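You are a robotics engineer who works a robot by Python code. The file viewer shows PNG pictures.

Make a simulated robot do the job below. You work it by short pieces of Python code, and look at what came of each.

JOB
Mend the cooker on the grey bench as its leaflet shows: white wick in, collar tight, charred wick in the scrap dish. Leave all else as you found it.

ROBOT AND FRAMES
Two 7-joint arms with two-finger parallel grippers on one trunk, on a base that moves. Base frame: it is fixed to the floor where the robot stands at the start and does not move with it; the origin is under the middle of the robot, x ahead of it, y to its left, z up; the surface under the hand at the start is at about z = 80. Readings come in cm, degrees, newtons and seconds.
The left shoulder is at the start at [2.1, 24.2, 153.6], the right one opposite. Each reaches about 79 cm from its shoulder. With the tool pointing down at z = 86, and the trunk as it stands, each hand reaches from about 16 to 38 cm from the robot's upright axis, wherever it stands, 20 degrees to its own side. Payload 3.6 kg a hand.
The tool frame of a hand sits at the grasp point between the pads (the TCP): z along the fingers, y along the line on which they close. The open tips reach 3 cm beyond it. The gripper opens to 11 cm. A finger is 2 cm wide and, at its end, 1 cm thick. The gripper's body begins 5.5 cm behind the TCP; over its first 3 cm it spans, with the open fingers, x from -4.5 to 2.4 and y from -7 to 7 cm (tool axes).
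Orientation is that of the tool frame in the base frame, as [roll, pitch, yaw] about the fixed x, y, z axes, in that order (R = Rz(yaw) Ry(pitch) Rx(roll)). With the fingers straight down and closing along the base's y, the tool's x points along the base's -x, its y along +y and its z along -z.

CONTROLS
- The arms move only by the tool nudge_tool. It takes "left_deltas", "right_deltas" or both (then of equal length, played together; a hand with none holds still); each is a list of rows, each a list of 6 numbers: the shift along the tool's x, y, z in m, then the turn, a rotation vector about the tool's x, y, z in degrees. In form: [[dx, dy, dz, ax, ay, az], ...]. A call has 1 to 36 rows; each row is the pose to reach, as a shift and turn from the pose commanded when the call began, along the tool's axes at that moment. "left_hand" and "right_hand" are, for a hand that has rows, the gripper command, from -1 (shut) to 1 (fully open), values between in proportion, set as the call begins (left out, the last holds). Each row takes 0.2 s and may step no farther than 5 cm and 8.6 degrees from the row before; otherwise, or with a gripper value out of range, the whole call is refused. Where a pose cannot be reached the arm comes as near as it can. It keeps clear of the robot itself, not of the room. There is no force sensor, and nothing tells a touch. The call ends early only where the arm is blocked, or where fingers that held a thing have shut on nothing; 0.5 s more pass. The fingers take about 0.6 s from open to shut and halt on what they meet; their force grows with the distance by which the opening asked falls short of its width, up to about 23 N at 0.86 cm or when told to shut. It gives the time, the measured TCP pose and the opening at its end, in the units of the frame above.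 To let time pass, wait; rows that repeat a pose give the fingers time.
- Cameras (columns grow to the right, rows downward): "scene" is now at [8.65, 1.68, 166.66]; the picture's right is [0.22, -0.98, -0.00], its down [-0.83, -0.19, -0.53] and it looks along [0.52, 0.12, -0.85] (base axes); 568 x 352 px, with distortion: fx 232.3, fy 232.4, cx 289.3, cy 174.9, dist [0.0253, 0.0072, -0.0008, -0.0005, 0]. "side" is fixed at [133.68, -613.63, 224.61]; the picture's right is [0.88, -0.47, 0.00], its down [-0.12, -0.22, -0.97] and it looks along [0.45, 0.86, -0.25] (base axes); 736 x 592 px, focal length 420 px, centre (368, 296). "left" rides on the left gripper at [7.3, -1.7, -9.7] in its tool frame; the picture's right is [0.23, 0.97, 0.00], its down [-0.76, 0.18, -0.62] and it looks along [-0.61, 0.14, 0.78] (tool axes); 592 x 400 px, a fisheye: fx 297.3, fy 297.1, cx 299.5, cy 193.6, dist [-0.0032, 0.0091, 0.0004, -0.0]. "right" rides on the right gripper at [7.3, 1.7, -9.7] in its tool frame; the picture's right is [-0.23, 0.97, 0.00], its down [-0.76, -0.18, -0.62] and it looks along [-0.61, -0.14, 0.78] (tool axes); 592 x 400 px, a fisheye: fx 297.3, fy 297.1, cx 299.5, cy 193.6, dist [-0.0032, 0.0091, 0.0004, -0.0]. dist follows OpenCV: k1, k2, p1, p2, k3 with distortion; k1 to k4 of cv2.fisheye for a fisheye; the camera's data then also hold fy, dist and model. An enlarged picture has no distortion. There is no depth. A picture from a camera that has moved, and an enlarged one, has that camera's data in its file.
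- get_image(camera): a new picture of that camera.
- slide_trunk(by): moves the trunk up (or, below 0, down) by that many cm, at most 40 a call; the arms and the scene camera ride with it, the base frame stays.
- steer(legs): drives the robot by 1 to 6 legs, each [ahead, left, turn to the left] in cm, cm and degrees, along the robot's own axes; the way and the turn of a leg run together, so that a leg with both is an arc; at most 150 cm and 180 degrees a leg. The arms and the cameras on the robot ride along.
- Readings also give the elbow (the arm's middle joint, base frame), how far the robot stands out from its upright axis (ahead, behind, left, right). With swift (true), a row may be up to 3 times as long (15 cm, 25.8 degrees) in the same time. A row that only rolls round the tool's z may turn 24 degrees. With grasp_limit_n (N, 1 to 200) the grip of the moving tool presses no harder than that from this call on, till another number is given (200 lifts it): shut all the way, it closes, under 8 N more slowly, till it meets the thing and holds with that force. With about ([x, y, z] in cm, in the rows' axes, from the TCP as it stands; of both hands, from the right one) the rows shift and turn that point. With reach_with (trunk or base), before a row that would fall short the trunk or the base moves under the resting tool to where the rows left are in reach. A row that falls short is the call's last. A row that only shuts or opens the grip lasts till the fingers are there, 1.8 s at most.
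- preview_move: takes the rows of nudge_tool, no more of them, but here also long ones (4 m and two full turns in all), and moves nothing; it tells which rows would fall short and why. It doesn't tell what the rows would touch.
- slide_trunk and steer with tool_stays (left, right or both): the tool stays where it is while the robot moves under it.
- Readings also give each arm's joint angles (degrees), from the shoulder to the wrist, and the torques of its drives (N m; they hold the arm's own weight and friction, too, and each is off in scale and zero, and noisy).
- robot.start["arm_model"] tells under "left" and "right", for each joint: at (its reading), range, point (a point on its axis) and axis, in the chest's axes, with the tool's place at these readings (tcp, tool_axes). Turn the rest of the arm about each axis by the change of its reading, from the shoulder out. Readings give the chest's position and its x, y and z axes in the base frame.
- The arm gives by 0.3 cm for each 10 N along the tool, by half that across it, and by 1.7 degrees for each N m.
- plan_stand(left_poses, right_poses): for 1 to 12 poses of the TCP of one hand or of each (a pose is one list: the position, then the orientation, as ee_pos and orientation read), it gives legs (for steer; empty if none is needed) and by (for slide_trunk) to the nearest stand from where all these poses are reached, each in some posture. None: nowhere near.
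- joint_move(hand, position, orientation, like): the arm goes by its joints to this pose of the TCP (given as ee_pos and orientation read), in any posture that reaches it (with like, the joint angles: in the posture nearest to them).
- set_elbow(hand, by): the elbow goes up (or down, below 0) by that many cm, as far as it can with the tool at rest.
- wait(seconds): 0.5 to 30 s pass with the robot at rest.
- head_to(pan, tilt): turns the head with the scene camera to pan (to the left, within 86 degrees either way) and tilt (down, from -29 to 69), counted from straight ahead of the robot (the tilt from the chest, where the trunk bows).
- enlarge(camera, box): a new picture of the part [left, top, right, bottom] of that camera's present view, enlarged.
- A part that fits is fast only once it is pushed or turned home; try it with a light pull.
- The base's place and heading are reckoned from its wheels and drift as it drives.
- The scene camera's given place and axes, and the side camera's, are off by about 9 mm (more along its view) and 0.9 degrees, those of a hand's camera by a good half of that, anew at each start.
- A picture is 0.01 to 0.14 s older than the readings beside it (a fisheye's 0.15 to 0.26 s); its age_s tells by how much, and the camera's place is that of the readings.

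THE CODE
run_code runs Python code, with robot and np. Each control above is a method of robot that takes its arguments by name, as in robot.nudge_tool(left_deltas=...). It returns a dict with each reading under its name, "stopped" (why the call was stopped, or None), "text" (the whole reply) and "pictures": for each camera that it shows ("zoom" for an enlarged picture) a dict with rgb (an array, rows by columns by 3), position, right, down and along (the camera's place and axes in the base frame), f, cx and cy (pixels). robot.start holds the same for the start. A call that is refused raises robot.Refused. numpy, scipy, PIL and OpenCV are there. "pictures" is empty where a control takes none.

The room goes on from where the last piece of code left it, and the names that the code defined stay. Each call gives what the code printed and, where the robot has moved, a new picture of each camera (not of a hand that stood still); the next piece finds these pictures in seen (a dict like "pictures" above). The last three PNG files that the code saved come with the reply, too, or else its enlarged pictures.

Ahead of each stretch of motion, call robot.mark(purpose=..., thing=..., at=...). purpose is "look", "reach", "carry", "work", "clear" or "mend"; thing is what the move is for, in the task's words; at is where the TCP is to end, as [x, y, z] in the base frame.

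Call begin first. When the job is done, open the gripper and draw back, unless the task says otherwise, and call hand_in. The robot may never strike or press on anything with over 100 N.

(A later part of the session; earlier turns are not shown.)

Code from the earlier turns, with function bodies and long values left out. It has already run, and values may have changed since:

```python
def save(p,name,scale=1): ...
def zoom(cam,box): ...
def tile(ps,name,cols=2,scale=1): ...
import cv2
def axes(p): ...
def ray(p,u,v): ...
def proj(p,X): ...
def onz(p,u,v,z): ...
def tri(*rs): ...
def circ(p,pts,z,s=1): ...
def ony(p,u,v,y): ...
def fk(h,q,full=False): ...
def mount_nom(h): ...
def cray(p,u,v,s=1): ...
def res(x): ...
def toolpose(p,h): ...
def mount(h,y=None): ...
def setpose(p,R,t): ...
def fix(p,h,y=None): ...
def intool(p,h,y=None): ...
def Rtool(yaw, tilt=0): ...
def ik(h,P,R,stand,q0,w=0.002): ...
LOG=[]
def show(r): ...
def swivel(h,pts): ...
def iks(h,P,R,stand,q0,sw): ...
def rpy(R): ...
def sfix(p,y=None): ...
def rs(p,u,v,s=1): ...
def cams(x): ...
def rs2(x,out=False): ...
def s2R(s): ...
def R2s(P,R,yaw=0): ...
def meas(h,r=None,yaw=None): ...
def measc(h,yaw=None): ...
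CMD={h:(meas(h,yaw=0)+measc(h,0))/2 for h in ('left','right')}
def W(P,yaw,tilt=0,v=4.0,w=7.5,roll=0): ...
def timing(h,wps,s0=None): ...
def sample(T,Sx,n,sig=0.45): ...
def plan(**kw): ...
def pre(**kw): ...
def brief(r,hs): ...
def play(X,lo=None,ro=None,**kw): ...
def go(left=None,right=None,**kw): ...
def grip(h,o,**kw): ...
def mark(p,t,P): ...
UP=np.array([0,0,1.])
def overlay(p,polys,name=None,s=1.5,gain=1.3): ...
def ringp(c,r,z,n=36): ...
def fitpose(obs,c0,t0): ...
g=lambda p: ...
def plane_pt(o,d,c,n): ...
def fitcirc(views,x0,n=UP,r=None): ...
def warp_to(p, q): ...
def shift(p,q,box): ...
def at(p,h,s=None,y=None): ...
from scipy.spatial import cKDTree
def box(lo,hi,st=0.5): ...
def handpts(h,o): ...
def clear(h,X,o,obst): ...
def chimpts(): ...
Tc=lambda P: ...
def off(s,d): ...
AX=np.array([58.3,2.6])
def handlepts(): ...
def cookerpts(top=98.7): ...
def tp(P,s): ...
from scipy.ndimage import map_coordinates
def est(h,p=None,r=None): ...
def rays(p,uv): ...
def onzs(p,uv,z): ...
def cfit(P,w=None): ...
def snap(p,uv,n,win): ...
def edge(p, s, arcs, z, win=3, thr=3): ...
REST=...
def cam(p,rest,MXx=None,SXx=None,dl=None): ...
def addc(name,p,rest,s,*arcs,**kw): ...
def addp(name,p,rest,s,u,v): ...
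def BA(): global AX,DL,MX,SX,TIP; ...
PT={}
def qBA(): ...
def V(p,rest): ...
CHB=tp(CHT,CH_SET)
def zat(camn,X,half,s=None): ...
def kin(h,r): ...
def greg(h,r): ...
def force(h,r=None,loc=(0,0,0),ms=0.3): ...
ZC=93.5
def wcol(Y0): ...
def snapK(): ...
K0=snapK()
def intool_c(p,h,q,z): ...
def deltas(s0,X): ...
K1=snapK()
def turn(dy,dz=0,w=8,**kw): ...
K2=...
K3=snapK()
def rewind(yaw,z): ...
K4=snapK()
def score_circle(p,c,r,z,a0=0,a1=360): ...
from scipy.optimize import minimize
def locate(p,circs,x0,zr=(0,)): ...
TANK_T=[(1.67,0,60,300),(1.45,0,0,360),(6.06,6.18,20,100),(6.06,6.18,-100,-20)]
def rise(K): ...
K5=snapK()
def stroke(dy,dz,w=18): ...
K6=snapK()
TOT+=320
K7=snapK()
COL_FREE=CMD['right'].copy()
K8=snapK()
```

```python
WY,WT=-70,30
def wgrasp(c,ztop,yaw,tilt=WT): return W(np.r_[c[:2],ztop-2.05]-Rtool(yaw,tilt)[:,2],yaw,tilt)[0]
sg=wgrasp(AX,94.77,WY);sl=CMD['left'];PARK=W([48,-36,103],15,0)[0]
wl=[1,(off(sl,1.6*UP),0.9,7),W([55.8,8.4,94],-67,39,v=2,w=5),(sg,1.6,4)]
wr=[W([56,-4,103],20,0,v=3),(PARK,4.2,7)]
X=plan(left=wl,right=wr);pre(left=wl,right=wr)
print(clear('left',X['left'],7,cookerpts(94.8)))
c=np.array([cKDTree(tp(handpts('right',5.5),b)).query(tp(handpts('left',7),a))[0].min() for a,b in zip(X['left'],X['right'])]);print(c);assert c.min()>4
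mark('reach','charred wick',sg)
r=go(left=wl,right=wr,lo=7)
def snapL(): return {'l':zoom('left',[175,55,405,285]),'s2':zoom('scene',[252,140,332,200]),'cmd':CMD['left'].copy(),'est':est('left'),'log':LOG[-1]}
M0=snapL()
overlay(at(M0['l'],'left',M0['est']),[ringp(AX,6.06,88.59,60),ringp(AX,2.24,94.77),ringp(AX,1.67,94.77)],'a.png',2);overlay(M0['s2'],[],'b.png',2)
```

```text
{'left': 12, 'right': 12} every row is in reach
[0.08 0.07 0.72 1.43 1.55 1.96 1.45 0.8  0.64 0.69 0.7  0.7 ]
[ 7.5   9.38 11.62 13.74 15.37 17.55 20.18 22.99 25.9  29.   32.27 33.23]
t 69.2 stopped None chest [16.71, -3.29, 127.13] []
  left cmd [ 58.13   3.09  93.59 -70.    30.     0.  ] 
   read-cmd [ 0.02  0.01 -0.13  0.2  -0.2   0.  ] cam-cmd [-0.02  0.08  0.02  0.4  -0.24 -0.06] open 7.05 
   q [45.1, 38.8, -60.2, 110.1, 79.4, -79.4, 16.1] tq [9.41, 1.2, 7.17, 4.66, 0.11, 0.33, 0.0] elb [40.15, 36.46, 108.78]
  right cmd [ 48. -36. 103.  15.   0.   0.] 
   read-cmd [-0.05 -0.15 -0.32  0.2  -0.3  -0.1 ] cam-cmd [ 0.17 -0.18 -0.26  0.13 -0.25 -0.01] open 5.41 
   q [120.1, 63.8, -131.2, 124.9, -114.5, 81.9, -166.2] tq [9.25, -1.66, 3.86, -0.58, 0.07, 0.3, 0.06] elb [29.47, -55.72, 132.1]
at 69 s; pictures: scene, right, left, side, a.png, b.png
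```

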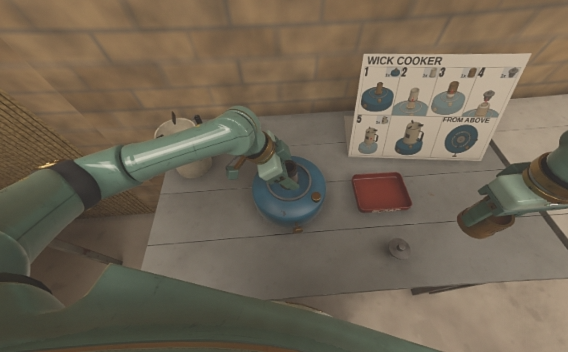

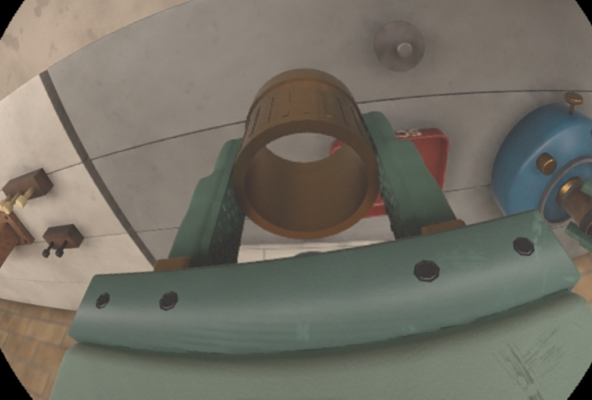

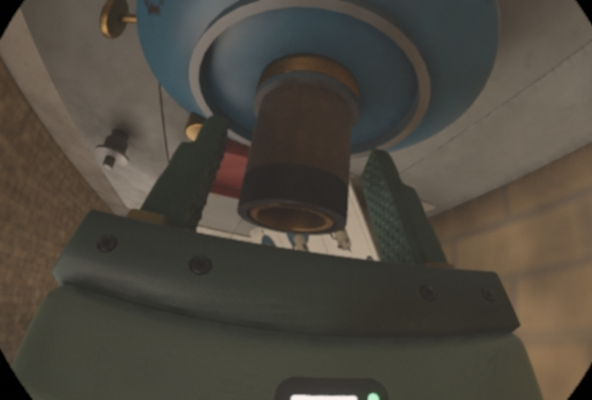

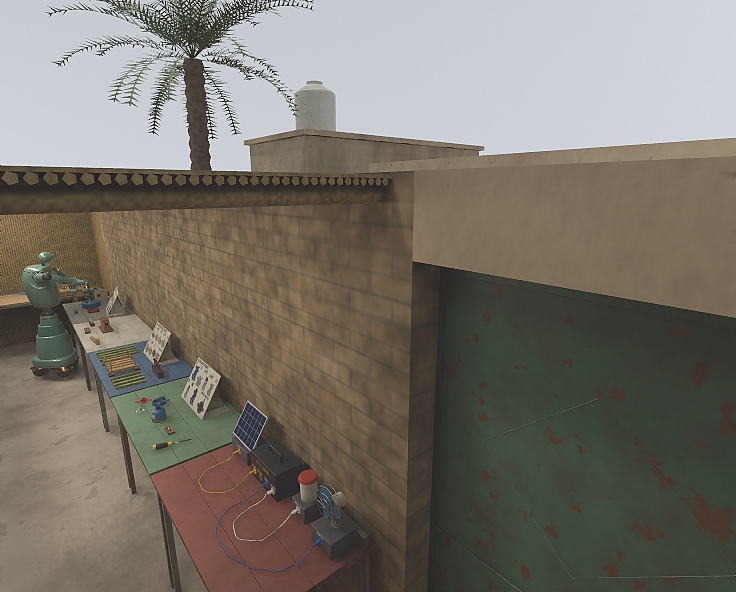

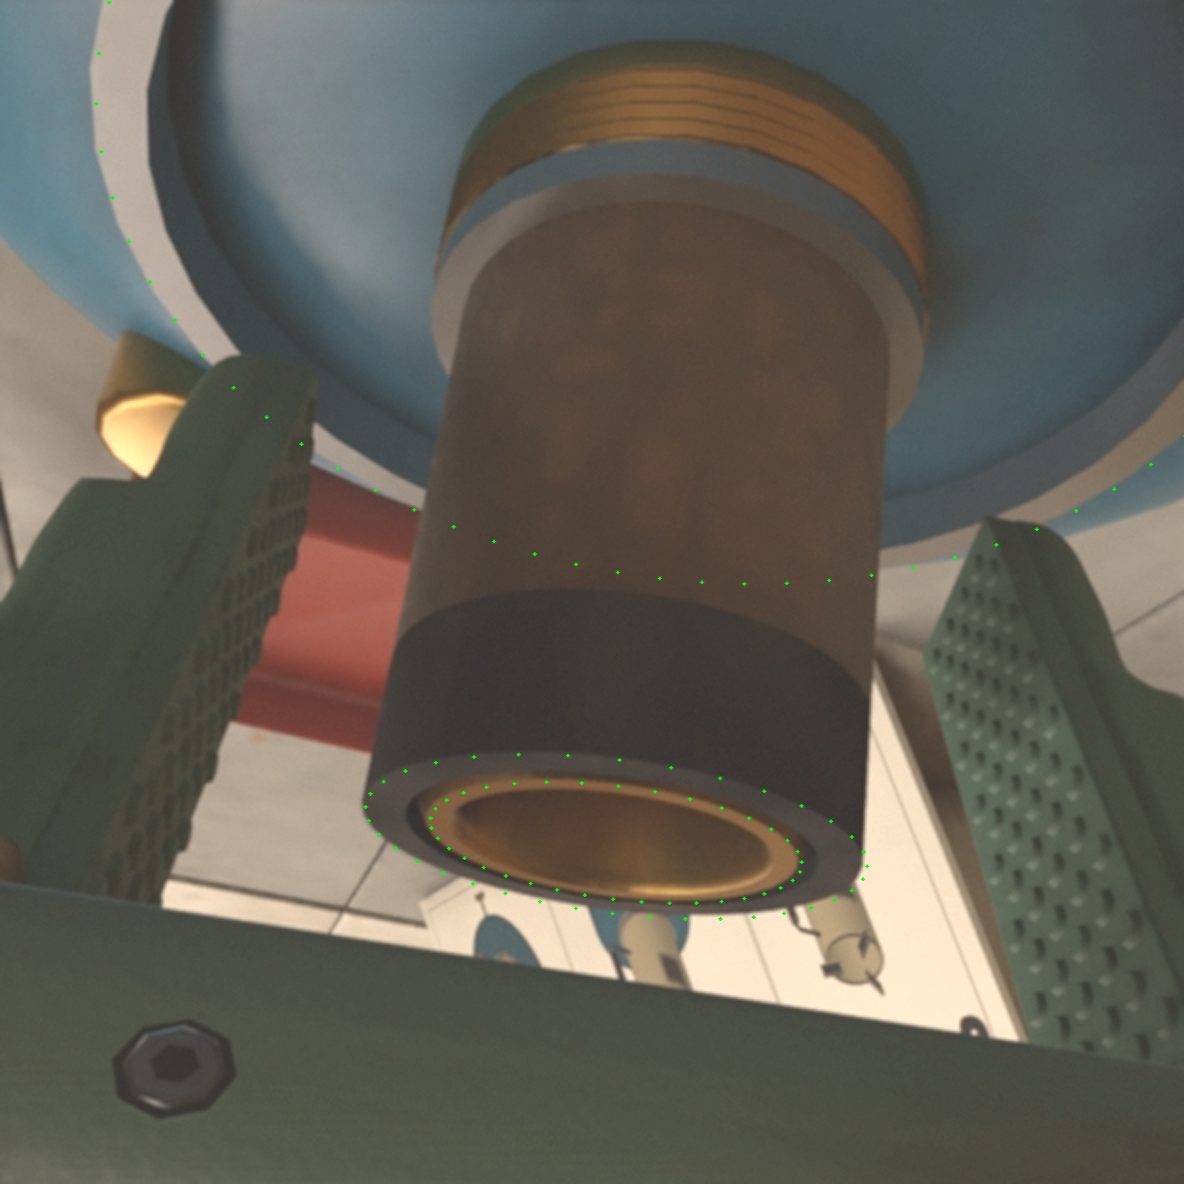

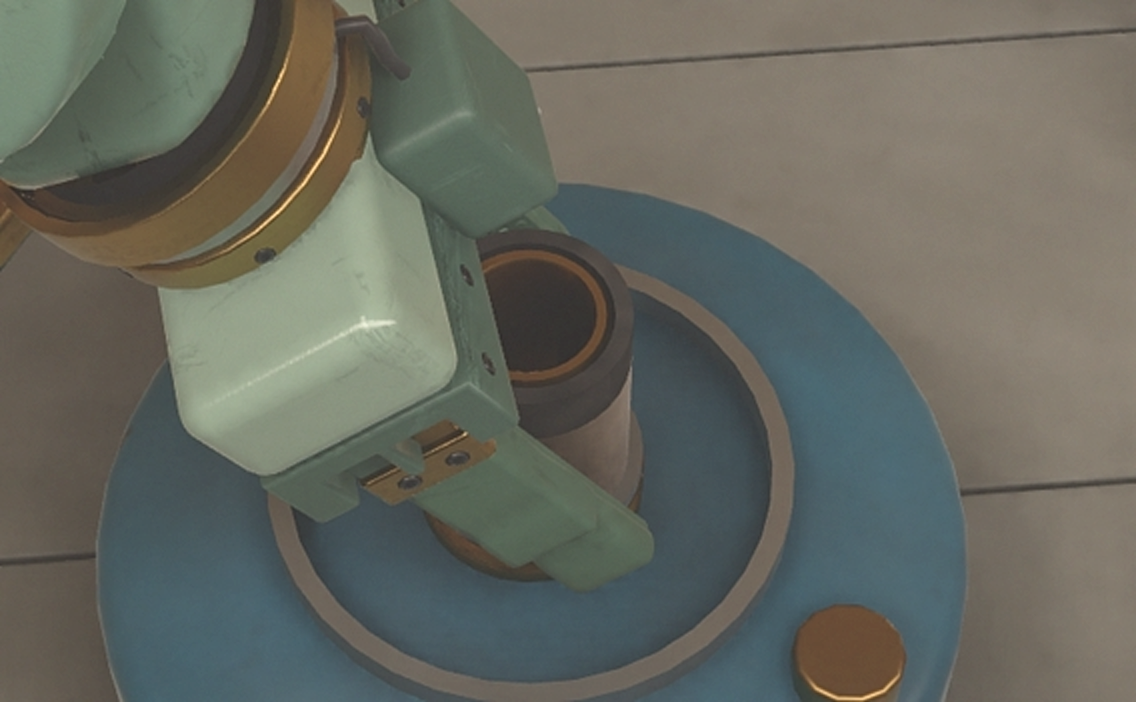

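```python
r=grip('left',0,grasp_limit_n=16);M1=snapL();print(force('left'))
W_SEAT=CMD['left'].copy()
assert 4.0<r['left_opening']<4.7
mark('carry','charred wick',off(W_SEAT,7*UP))
r=go(left=[(off(W_SEAT,1*UP),0.6,7),(off(W_SEAT,7*UP),1.7,7)]);print(force('left'))
M2=snapL();M2['l2']=zoom('left',[205,0,405,160]);M2['s']=zat('scene',np.r_[AX,96],6)
tile([overlay(k['l'],[],s=1.3) for k in (M1,M2)],'a.png');overlay(M2['l2'],[],'b.png',2);overlay(M2['s'],[],'c.png',2)
```

```text
t 70.8 stopped None chest [16.71, -3.29, 127.14] []
  left cmd [ 58.13   3.09  93.59 -70.    30.     0.  ] 
   read-cmd [ 0.   -0.04 -0.18  0.1  -0.3   0.2 ] cam-cmd [-0.12 -0.06 -0.05  0.2  -0.21  0.09] open 4.46 
   q [45.1, 38.7, -60.3, 110.2, 79.2, -79.5, 16.3] tq [8.99, 1.28, 6.19, 4.87, 0.2, 0.3, -0.02] elb [39.94, 36.47, 108.44]
[-2.64  1.9  -1.01 -0.4  -0.33  0.06]
t 72.5 stopped None chest [16.72, -3.3, 127.14] []
  left cmd [ 58.13   3.09 100.59 -70.    30.     0.  ] 
   read-cmd [ 0.1  -0.06 -0.19  0.2  -0.3   0.1 ] cam-cmd [ 0.16 -0.02 -0.16  0.36 -0.16 -0.05] open 4.46 
   q [53.7, 40.5, -59.6, 115.9, 89.2, -87.7, 24.6] tq [10.47, 0.75, 7.27, 3.24, 0.04, 0.28, 0.03] elb [41.97, 37.53, 111.67]
[ 0.5   0.49 -0.35 -0.11  0.07 -0.04]
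at 73 s; pictures: scene, left, side, a.png, b.png, c.png
```

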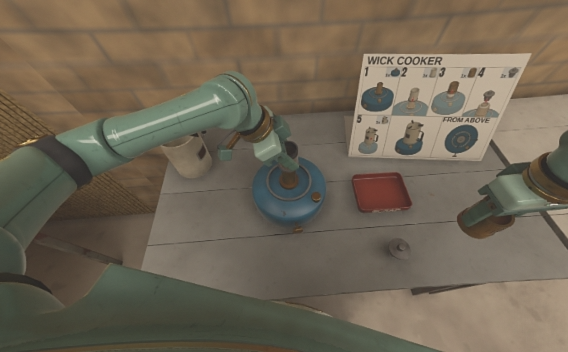

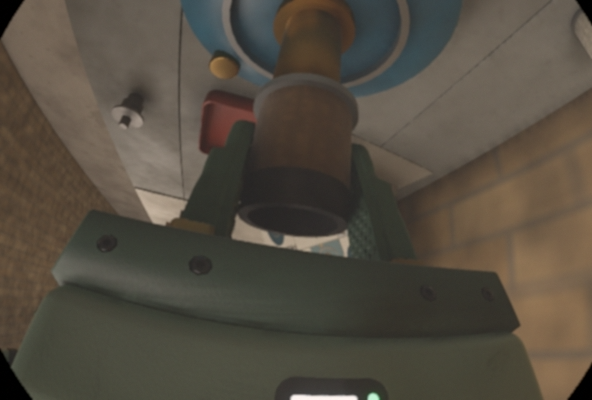

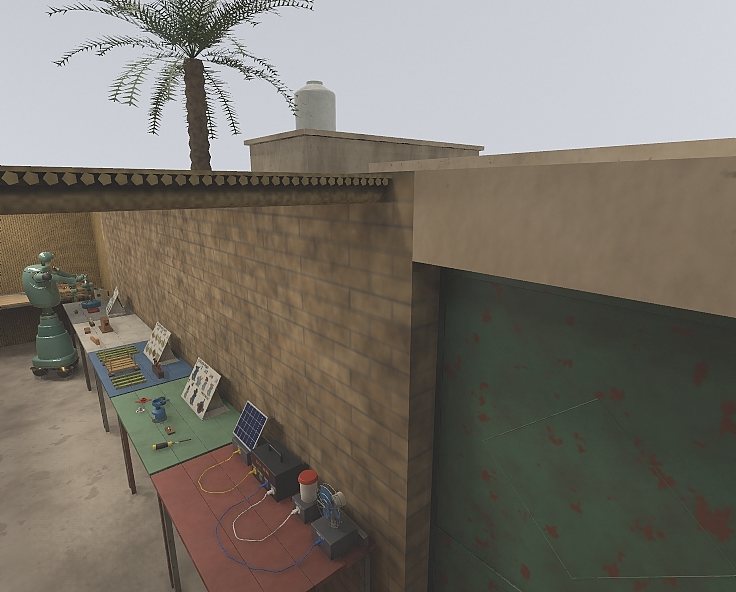

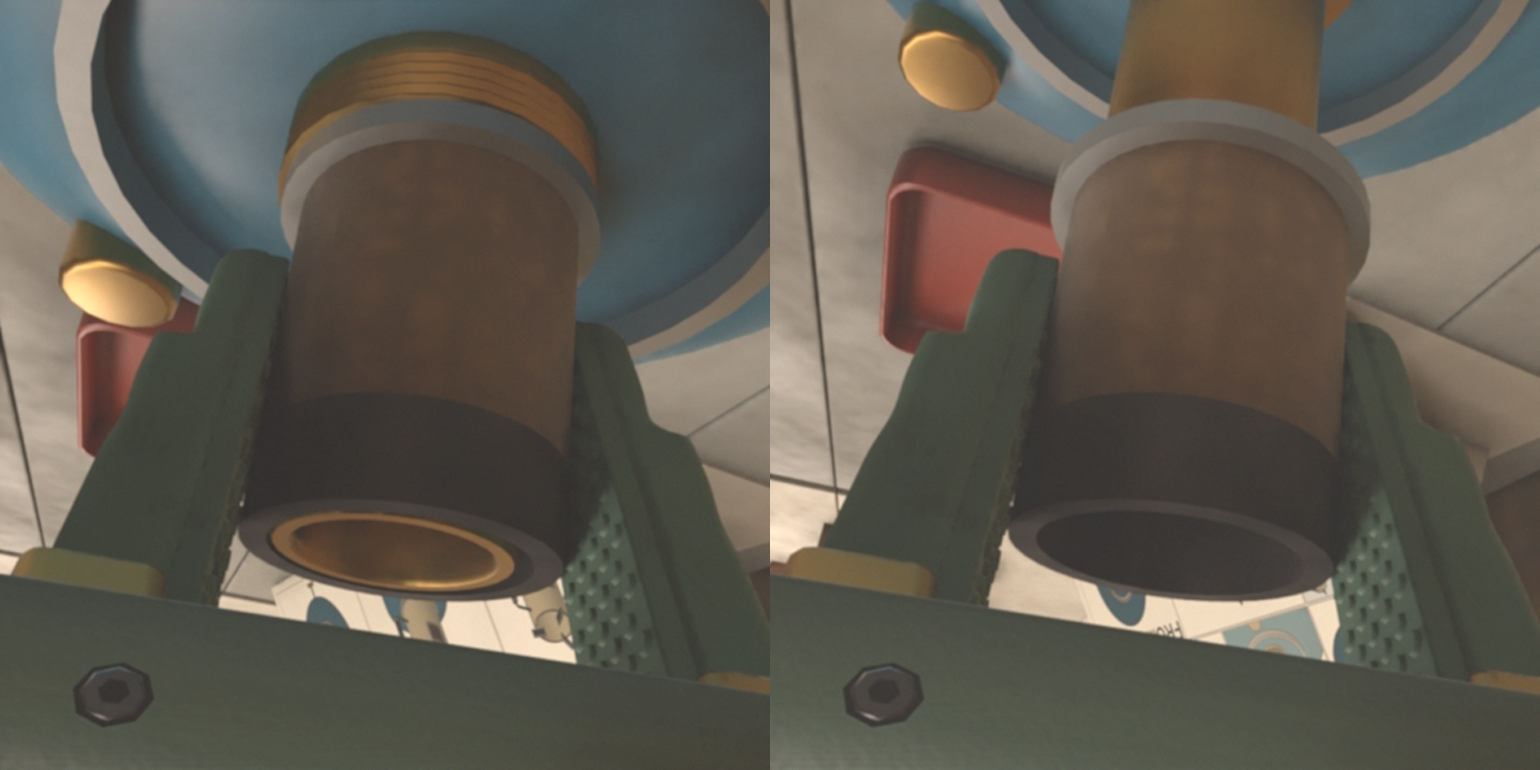

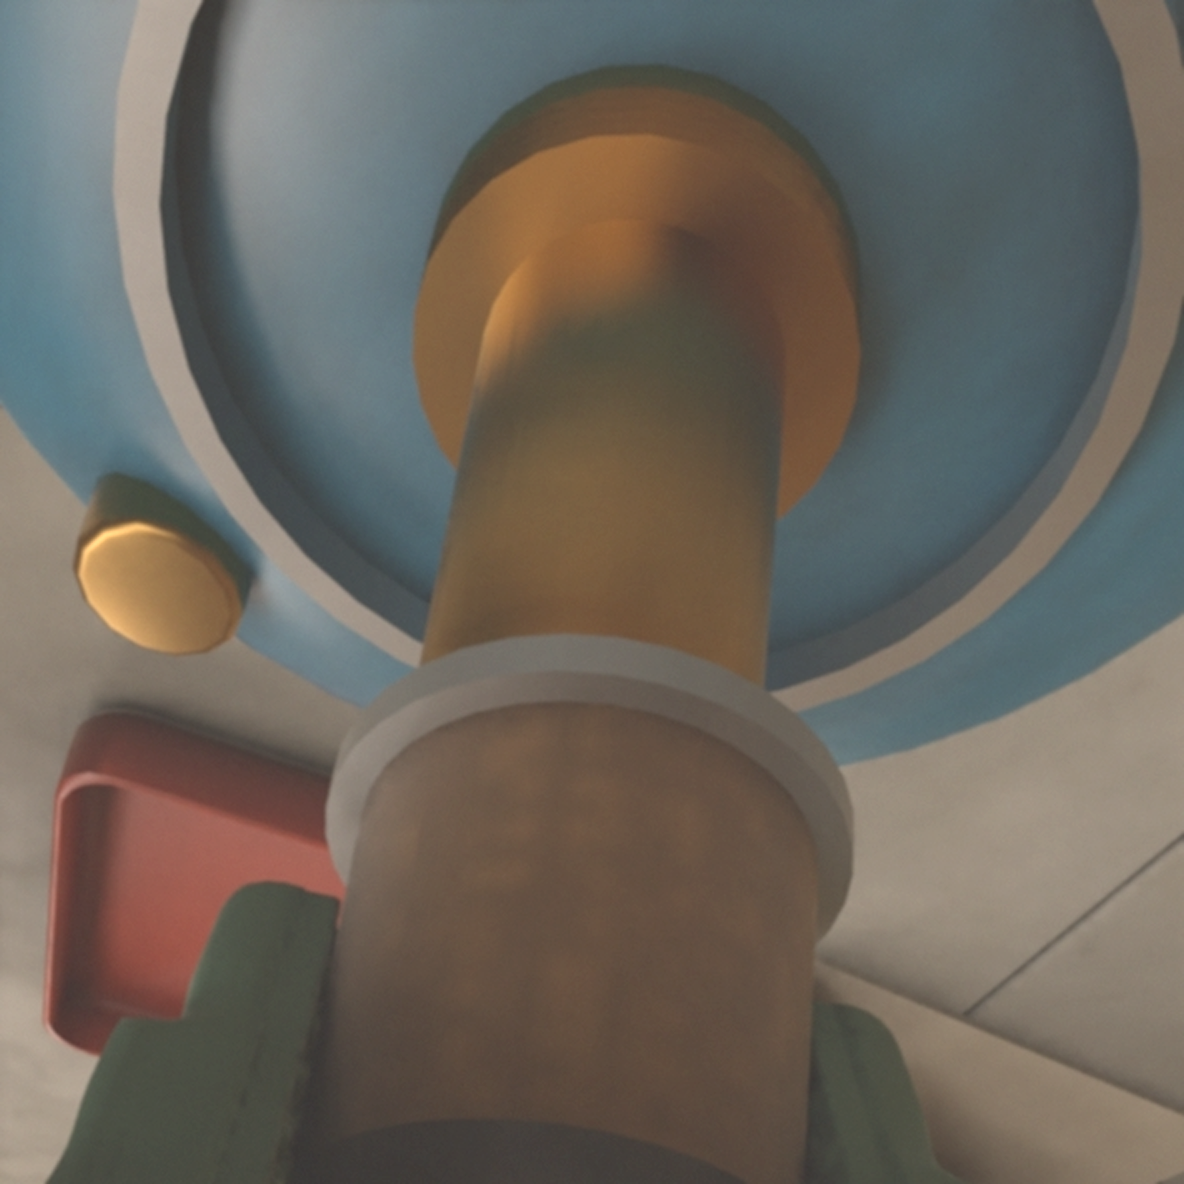

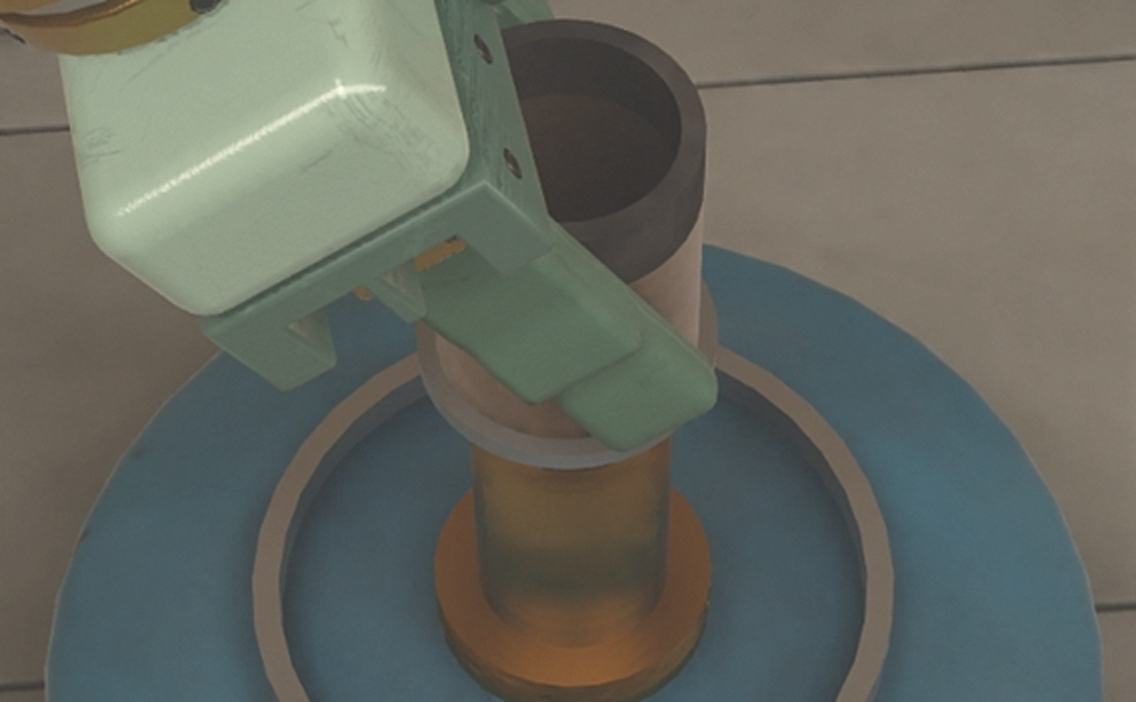

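```python
Lm=at(M2['l2'],'left',M2['est']);Sm=sfix(M2['s'])
print('boss',fitcirc([(Lm,2,[(452,460),(414,340),(445,228),(540,152),(630,134),(720,150),(810,215),(860,350),(835,460),(785,515)]),(Sm,2,[(468,495),(434,570),(470,650),(570,686),(675,650),(711,570),(680,497)])],[58.3,2.6,89.2,2.6]))
REST['M_l']=('left',M0['est']);p=M0['l']
addc('ring_o',p,'M_l',2,[(100,10),(92,120),(125,245),(195,355)],[(890,570),(950,556)],[(1075,508),(1170,442)],win=4)
addc('ring_i',p,'M_l',2,[(165,10),(147,130),(170,230),(235,345)],[(330,433),(415,485)],[(895,545),(1070,478),(1170,395)],win=4)
addc('wick_o',p,'M_l',2,[(363,808),(400,853),(520,893),(680,915),(800,905),(864,863),(815,810),(680,767),(540,752),(420,763),(366,795)],win=4)
addc('wick_i',p,'M_l',2,[(520,885),(425,846),(406,815),(430,785)],[(770,822),(817,860),(790,890),(700,905)],win=4)
qBA()
sd=zat('scene',[62.5,-24,81],9);overlay(sfix(sd),[ringp([62.3,-22.7],2.6,80.1)],'a.png',2)
DP=np.array([62.3,-22.7]);sd_=wgrasp(DP,80.1+5.6,-50)
wl=[W([59.3,-3,101],-66,30,v=3),(off(sd_,[-0.5,3,9]),4,6),(off(sd_,2.5*UP),2.8,6),(sd_,0.9,6)]
pre(left=wl);X=plan(left=wl)['left'];print(clear('left',X,4.5,cookerpts(94.8)),clear('left',X,4.5,tp(handpts('right',5.5),CMD['right'])))
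```

```text
boss (array([58.2 ,  2.52, 89.34,  2.59]), 0.081)
ring_o M_l 30 [58.24  2.65  6.05]
ring_i M_l 48 [58.23  2.69  5.54]
wick_o M_l 140 [58.22  2.7   2.2 ]
wick_i M_l 59 [58.22  2.69  1.83]
 60.781535271700456 {'right': array([-0.62, -0.5 ,  0.75,  0.03, -0.42, -0.46]), 'left': array([-0.29,  0.03,  0.18, -0.1 ,  0.4 , -0.28])} [ 0.96  3.16 -0.  ] [-0.02 -1.04 -1.74  0.38 -0.27 -0.09] AX [58.29  2.61] {'A_l': array([ 0.02,  0.  , -0.08, -0.  , -0.04, -0.01]), 'A_r': array([-0.03,  0.13, -0.01,  0.04,  0.  , -0.01]), 'B_r': array([ 0.03,  0.01,  0.  , -0.  , -0.  ,  0.01]), 'D_l': array([ 0.04, -0.01,  0.01, -0.01, -0.01,  0.02]), 'F_r': array([-0.03, -0.03, -0.11, -0.  , -0.01, -0.02]), 'G_r': array([-0.02,  0.01,  0.1 ,  0.01,  0.01, -0.  ]), 'I_l': array([ 0.,  0.,  0.,  0.,  0., -0.]), 'K_r': array([-0.04, -0.06,  0.03, -0.  ,  0.01,  0.  ]), 'M_l': array([ 0.03, -0.  ,  0.03,  0.  ,  0.04, -0.  ])} {'col_o': array([93.87,  2.78]), 'disc': array([97.17,  2.57]), 'ring_i': array([88.59,  5.55]), 'ring_o': array([88.59,  6.06]), 'skirt': array([89.55,  2.96]), 'tube_i': array([94.75,  1.45]), 'tube_o': array([94.75,  1.67]), 'wick_i': array([94.76,  1.85]), 'wick_o': array([94.76,  2.23])} {'disc': array([-0.02,  0.1 ])}

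{'left': 14} every row is in reach
[2.68 3.07 4.6  6.63 5.56 5.71 7.99 7.36 6.17 5.86 5.65 5.31 5.08 5.02] [31.42 28.86 25.85 22.54 19.42 16.71 14.03 12.71 12.43 12.06 12.18 12.48 12.78 12.86]
at 73 s; pictures: scene, side, a.png
```

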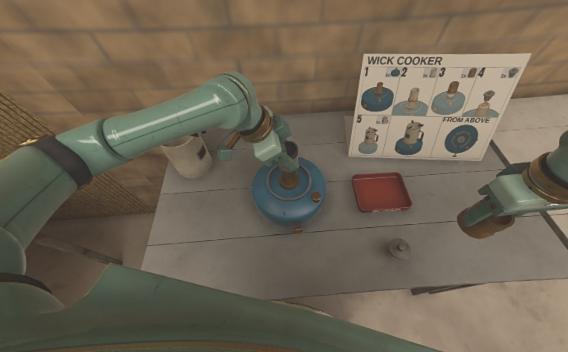

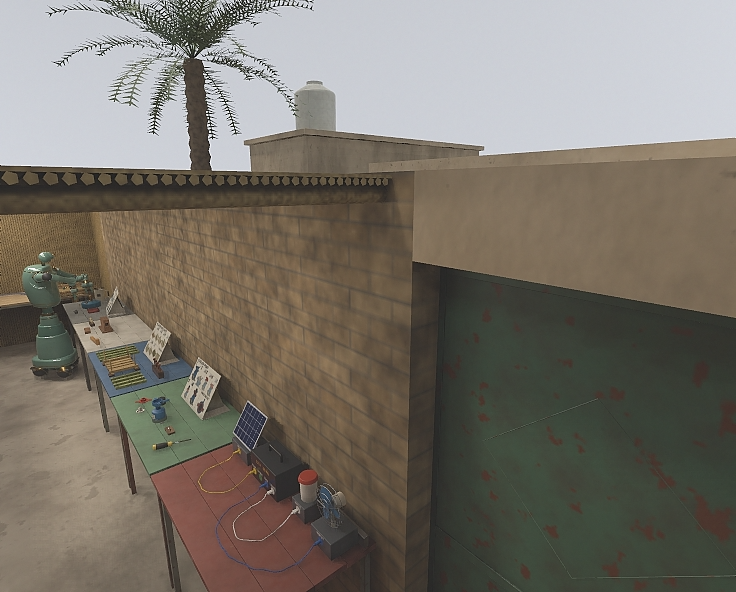

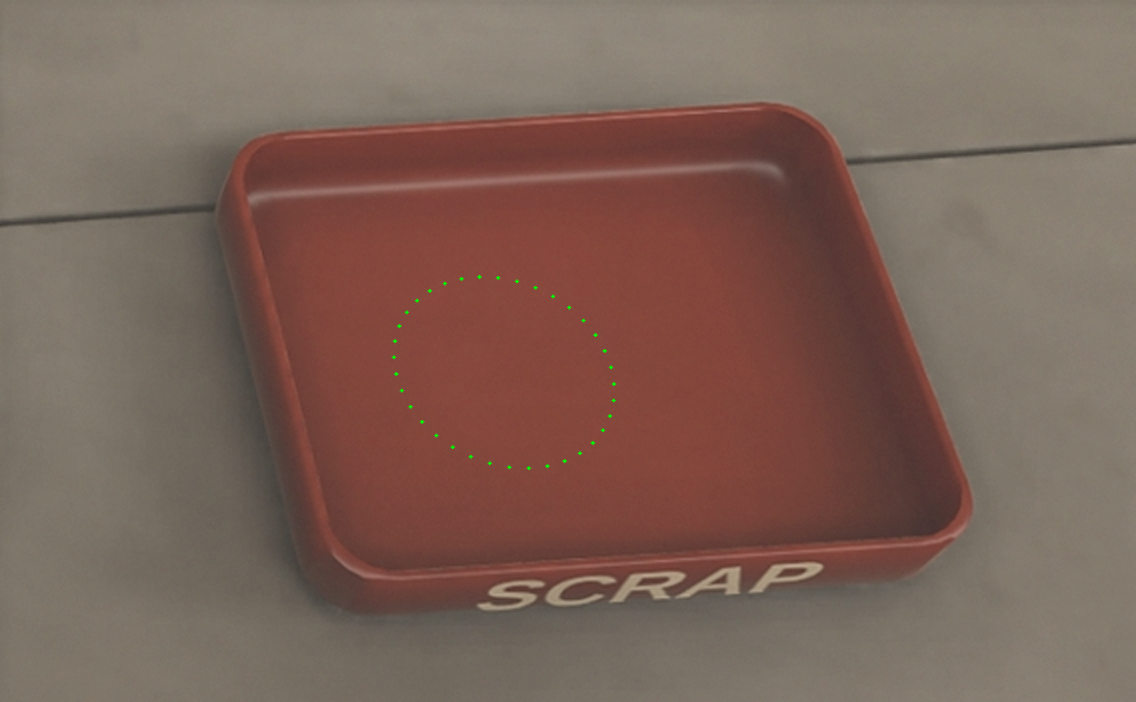

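```python
DP=np.array([62.5,-23.2]);sd_=wgrasp(DP,85.58,-50)
wl=[W([59.3,-3,101],-66,30,v=3),(off(sd_,[-0.5,3,9]),4,6),(off(sd_,2.0*UP),2.8,6),(sd_,0.8,6)]
pre(left=wl);mark('carry','charred wick',sd_)
r=go(left=wl);print(force('left'))
N0=snapL();tile([overlay(N0['l'],[],s=1.3)],'a.png',1);overlay(zat('scene',[62.5,-24,83],9),[],'b.png',2)
```

```text
{'left': 14} every row is in reach
t 75.6 stopped None chest [16.62, -3.31, 127.13] []
  left cmd [ 62.18 -22.82  84.4  -50.    30.     0.  ] 
   read-cmd [ 0.   -0.19  0.28  0.2  -0.1   0.3 ] cam-cmd [-0.07 -0.02  0.39  0.16 -0.    0.21] open 4.46 
   q [52.5, -13.5, -73.4, 48.8, 49.3, -61.2, 35.3] tq [8.99, -4.26, 2.76, 3.9, 0.19, 0.23, 0.04] elb [42.1, 8.9, 107.51]
[ 0.38  1.52 -7.51 -0.74 -0.11 -0.2 ]
at 76 s; pictures: scene, left, side, a.png, b.png
```

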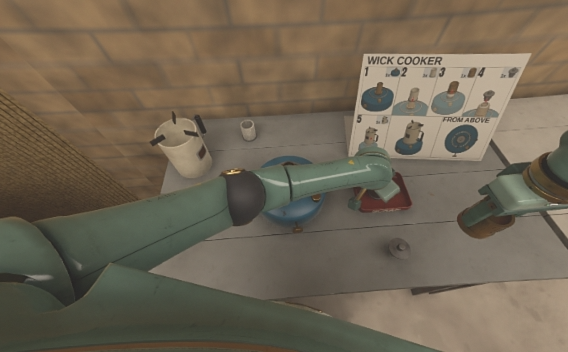

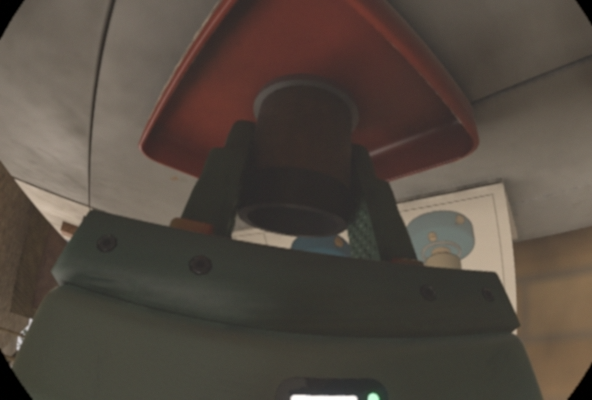

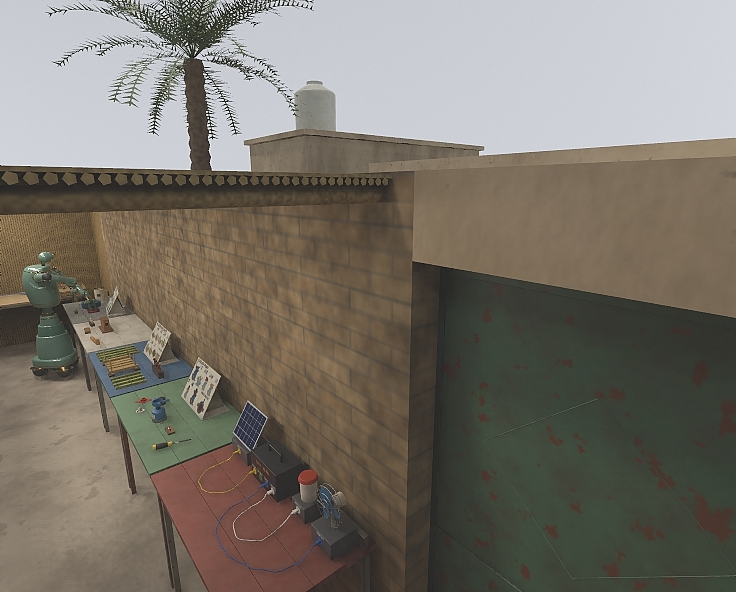

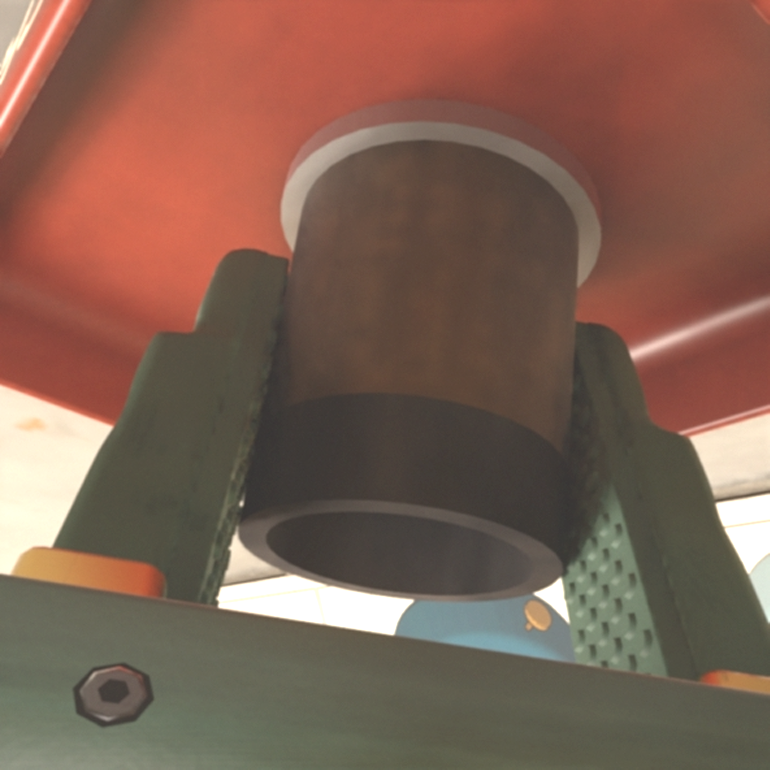

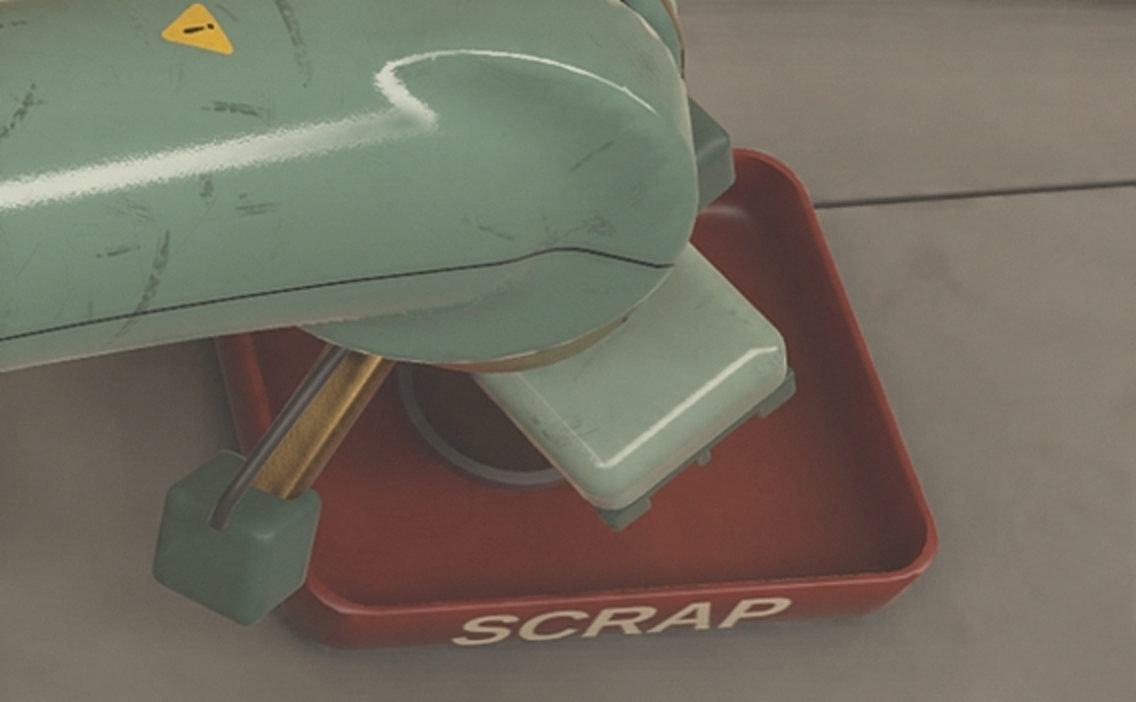

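```python
sw=zat('scene',[79.5,19.8,83],5);p=sfix(sw)
WW=locate(p,[(2.23,0,-100,100),(1.85,0,0,360)],[79.55,19.85,85.5]);print(WW,PT['wick'])
WW=onzs(p,proj(p,WW),85.45)[0];print(WW)
sl=CMD['left'];sg=wgrasp(WW,85.45,0);zt=Rtool(0,30)[:,2]
wl=[1.5,(off(sl,[-0.6,0.7,6.5]),2.3,7),W([64.5,-12,100.5],-38,30),W([70,4,101.5],-18,30),W([75.5,18,94],-2,30,v=3.6),(off(sg,-3.0*zt),2.3,7)]
pre(left=wl);X=plan(left=wl)['left'];c=clear('left',X,6.6,np.vstack([cookerpts(94.8),CHB]));print(c);assert c.min()>3
print(clear('left',X,6.6,np.vstack([ringp(c_,2.24,z) for z in np.arange(80,86,.4) for c_ in (WW,DP)])))
mark('reach','white wick',sg)
r=go(left=wl,lo=6.6)
O0=snapL();O0['l']=zoom('left',[185,10,415,240]);p=at(O0['l'],'left',O0['est'])
overlay(p,[ringp(WW,2.23,85.45),ringp(WW,1.85,85.45),ringp(WW,2.58,79.95)],'a.png',2)
```

```text
[79.47 19.78 85.69] [79.75 19.88 85.37]
[79.7  19.88 85.45]
{'left': 22} every row is in reach
[5.39 5.41 5.71 6.41 7.16 7.99 9.32 8.74 8.79 8.32 8.4  8.63 8.61 7.51 6.77 7.24 8.51 6.88 6.06 5.9  5.46 5.29]
[ 1.06  1.06  1.06  1.06  1.86  4.13  6.88  9.96 12.93 15.33 18.16 20.46 17.58 14.51 11.48  8.8   6.69  4.84  2.82  1.11  0.93  1.06]
t 80.7 stopped None chest [16.71, -3.18, 127.23] []
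  left cmd [77.7  19.88 86.86  0.   30.    0.  ] 
   read-cmd [-0.01  0.12 -0.19  0.1  -0.3   0.2 ] cam-cmd [-0.02  0.32 -0.22  0.26 -0.28  0.  ] open 6.56 
   q [48.4, 29.7, -51.0, 67.0, 52.0, -69.5, 55.1] tq [13.1, 1.47, 5.72, 4.79, -0.26, 0.25, -0.04] elb [42.68, 32.35, 107.89]
at 81 s; pictures: scene, left, side, a.png
```

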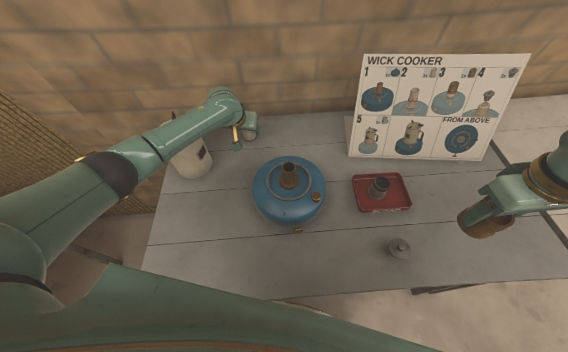

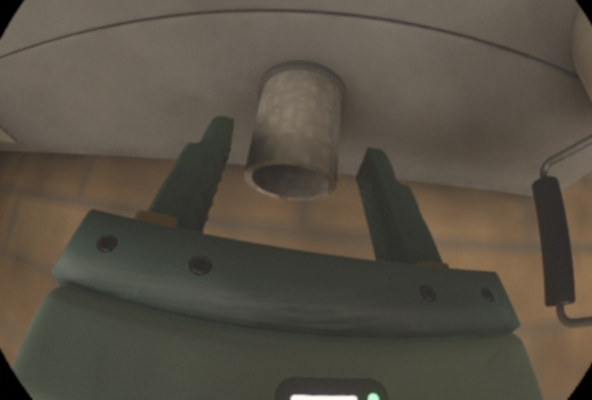

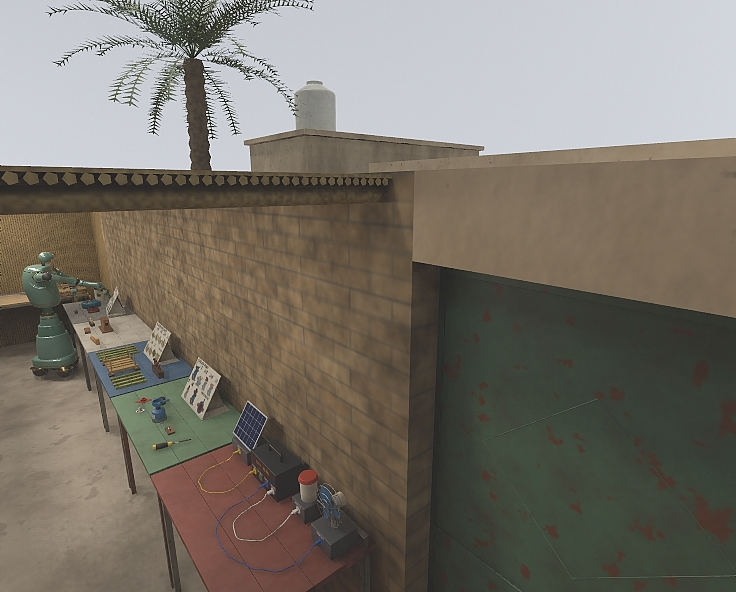

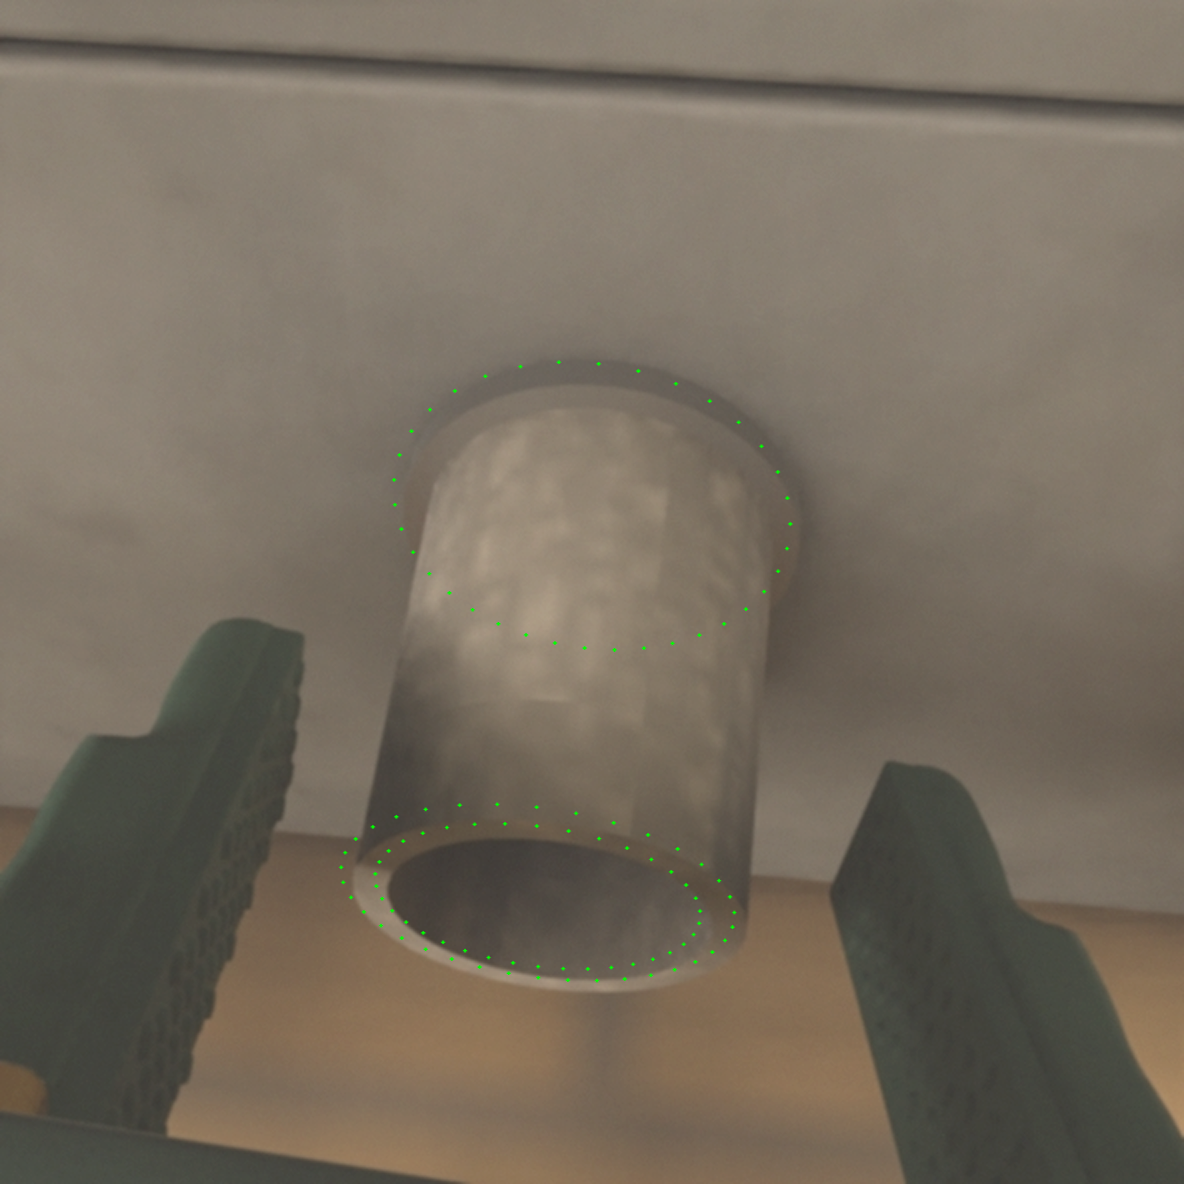

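```python
TOPC=[(2.23,0,0,360),(1.85,0,0,360)]
w=locate(p,TOPC,[79.7,20.0,85.6],(-.08,0,.08));print('white',w)
def scan(p,c,r,zs,a0,a1):
    v=np.array([score_circle(p,c,r,z,a0,a1) for z in zs]);i=[k for k in range(1,len(v)-1) if v[k]>v[k-1] and v[k]>v[k+1]]
    return [(round(float(zs[k]),2),round(float(v[k]),1)) for k in sorted(i,key=lambda k:-v[k])[:3]]
print(scan(p,w,2.57,np.arange(79.5,80.7,.02),130,230))
for K in (M2,N0):
    q=at(K['l'],'left',K['est']);o=locate(q,TOPC,np.r_[(K['est'][:3]+s2R(K['est'])[:,2])[:2],K['est'][2]+1.25],(-.08,0,.08));print('old',o,s2R(K['est']).T@(o-K['est'][:3]),[(round(o[2]-a,2),b) for a,b in scan(q,o,2.57,o[2]-np.arange(5,6.1,.02),K['est'][3]+130,K['est'][3]+230)])
print(O0['est']-CMD['left'])
```

```text
white [79.71 20.03 85.57]
[(80.22, 2.8), (79.8, 2.4), (80.6, 1.4)]
old [ 58.47   2.48 101.7 ] [-1.23  0.02 -0.77] [(np.float64(5.82), 4.0), (np.float64(5.4), 2.8), (np.float64(5.06), 2.5)]
old [ 62.55 -23.37  86.03] [-1.23  0.02 -0.77] [(np.float64(5.4), 4.6), (np.float64(5.04), 3.9), (np.float64(5.8), 2.5)]
[-0.06  0.28 -0.19  0.18 -0.29  0.1 ]
at 81 s; pictures: none, as the robot has not moved
```

```python
sg=off(wgrasp(w,85.57,0),[0,-0.22,0.08]);mark('reach','white wick',sg)
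r=go(left=[(sg,1.2,7)]);O1=snapL();q=at(O1['l'],'left',O1['est'])
o=locate(q,TOPC,w,(-.08,0,.08));lc=s2R(O1['est']).T@(o-O1['est'][:3]);print(o,lc)
assert abs(lc[1])<0.3 and abs(lc[0]+1.1)<0.4
r=grip('left',0,grasp_limit_n=16);O2=snapL();print(force('left'))
assert 4.2<r['left_opening']<4.7
q=at(O2['l'],'left',O2['est']);o=locate(q,TOPC,w,(-.08,0,.08));lc=s2R(O2['est']).T@(o-O2['est'][:3]);print(o,lc)
tile([overlay(k['l'],[],s=1.3) for k in (M2,O2)],'a.png')
def wpose(ztop): return W(np.r_[AX,ztop]-Rtool(WY,WT)@lc,WY,WT)[0]
sl=CMD['left'];ab=wpose(94.76+5.8+0.7)
wl=[(off(sl,4*UP),2,7),W([74,16,97],-15,30),(off(ab,[2.5,2,2.2])+[0,0,0,8,0,0],3.5,7.5),(ab,1.5,5)]
pre(left=wl);X=plan(left=wl)['left'];print(clear('left',X,4.5,np.vstack([cookerpts(94.8),CHB])))
WKT=(np.vstack([ringp(o,2.57,o[2]-5.8),ringp(o,2.24,o[2]-3)])-O2['est'][:3])@s2R(O2['est']);Tk=cKDTree(cookerpts(94.76));print(np.array([Tk.query(tp(WKT,s))[0].min() for s in X]))
```

```text
t 81.8 stopped None chest [16.72, -3.19, 127.23] []
  left cmd [79.21 19.81 84.47  0.   30.    0.  ] 
   read-cmd [ 0.06  0.09 -0.03  0.1  -0.3   0.2 ] cam-cmd [ 0.07  0.19  0.03  0.14 -0.35  0.18] open 6.56 
   q [50.3, 25.3, -51.7, 56.3, 50.5, -62.9, 49.5] tq [13.44, 1.13, 4.84, 5.3, -0.25, 0.19, 0.05] elb [43.8, 30.05, 108.05]
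[79.83 20.03 85.57] [-1.06  0.01 -0.64]
t 82.8 stopped None chest [16.72, -3.19, 127.24] []
  left cmd [79.21 19.81 84.47  0.   30.    0.  ] 
   read-cmd [-0.12  0.01  0.03  0.1  -0.1   0.1 ] cam-cmd [-0.05  0.11  0.05  0.15  0.07  0.2 ] open 4.46 
   q [49.9, 25.5, -51.7, 57.0, 49.9, -62.8, 50.0] tq [12.35, 1.53, 4.63, 4.61, -0.12, 0.11, 0.01] elb [43.68, 30.02, 108.04]
[-2.47 -0.16 -2.09  0.06 -0.49  0.03]
[79.68 19.94 85.65] [-1.08  0.01 -0.68]
{'left': 16} every row is in reach
[5.35 5.93 6.5  7.07 7.89 8.81 9.58 8.93 6.8  4.59 3.45 3.99 3.85 3.07 2.37 2.18]
[14.48 14.47 14.05 12.17 10.53  9.67  8.69  8.18  7.05  4.54  2.56  2.52  2.38  1.59  0.89  0.7 ]
at 83 s; pictures: scene, left, side, a.png
```

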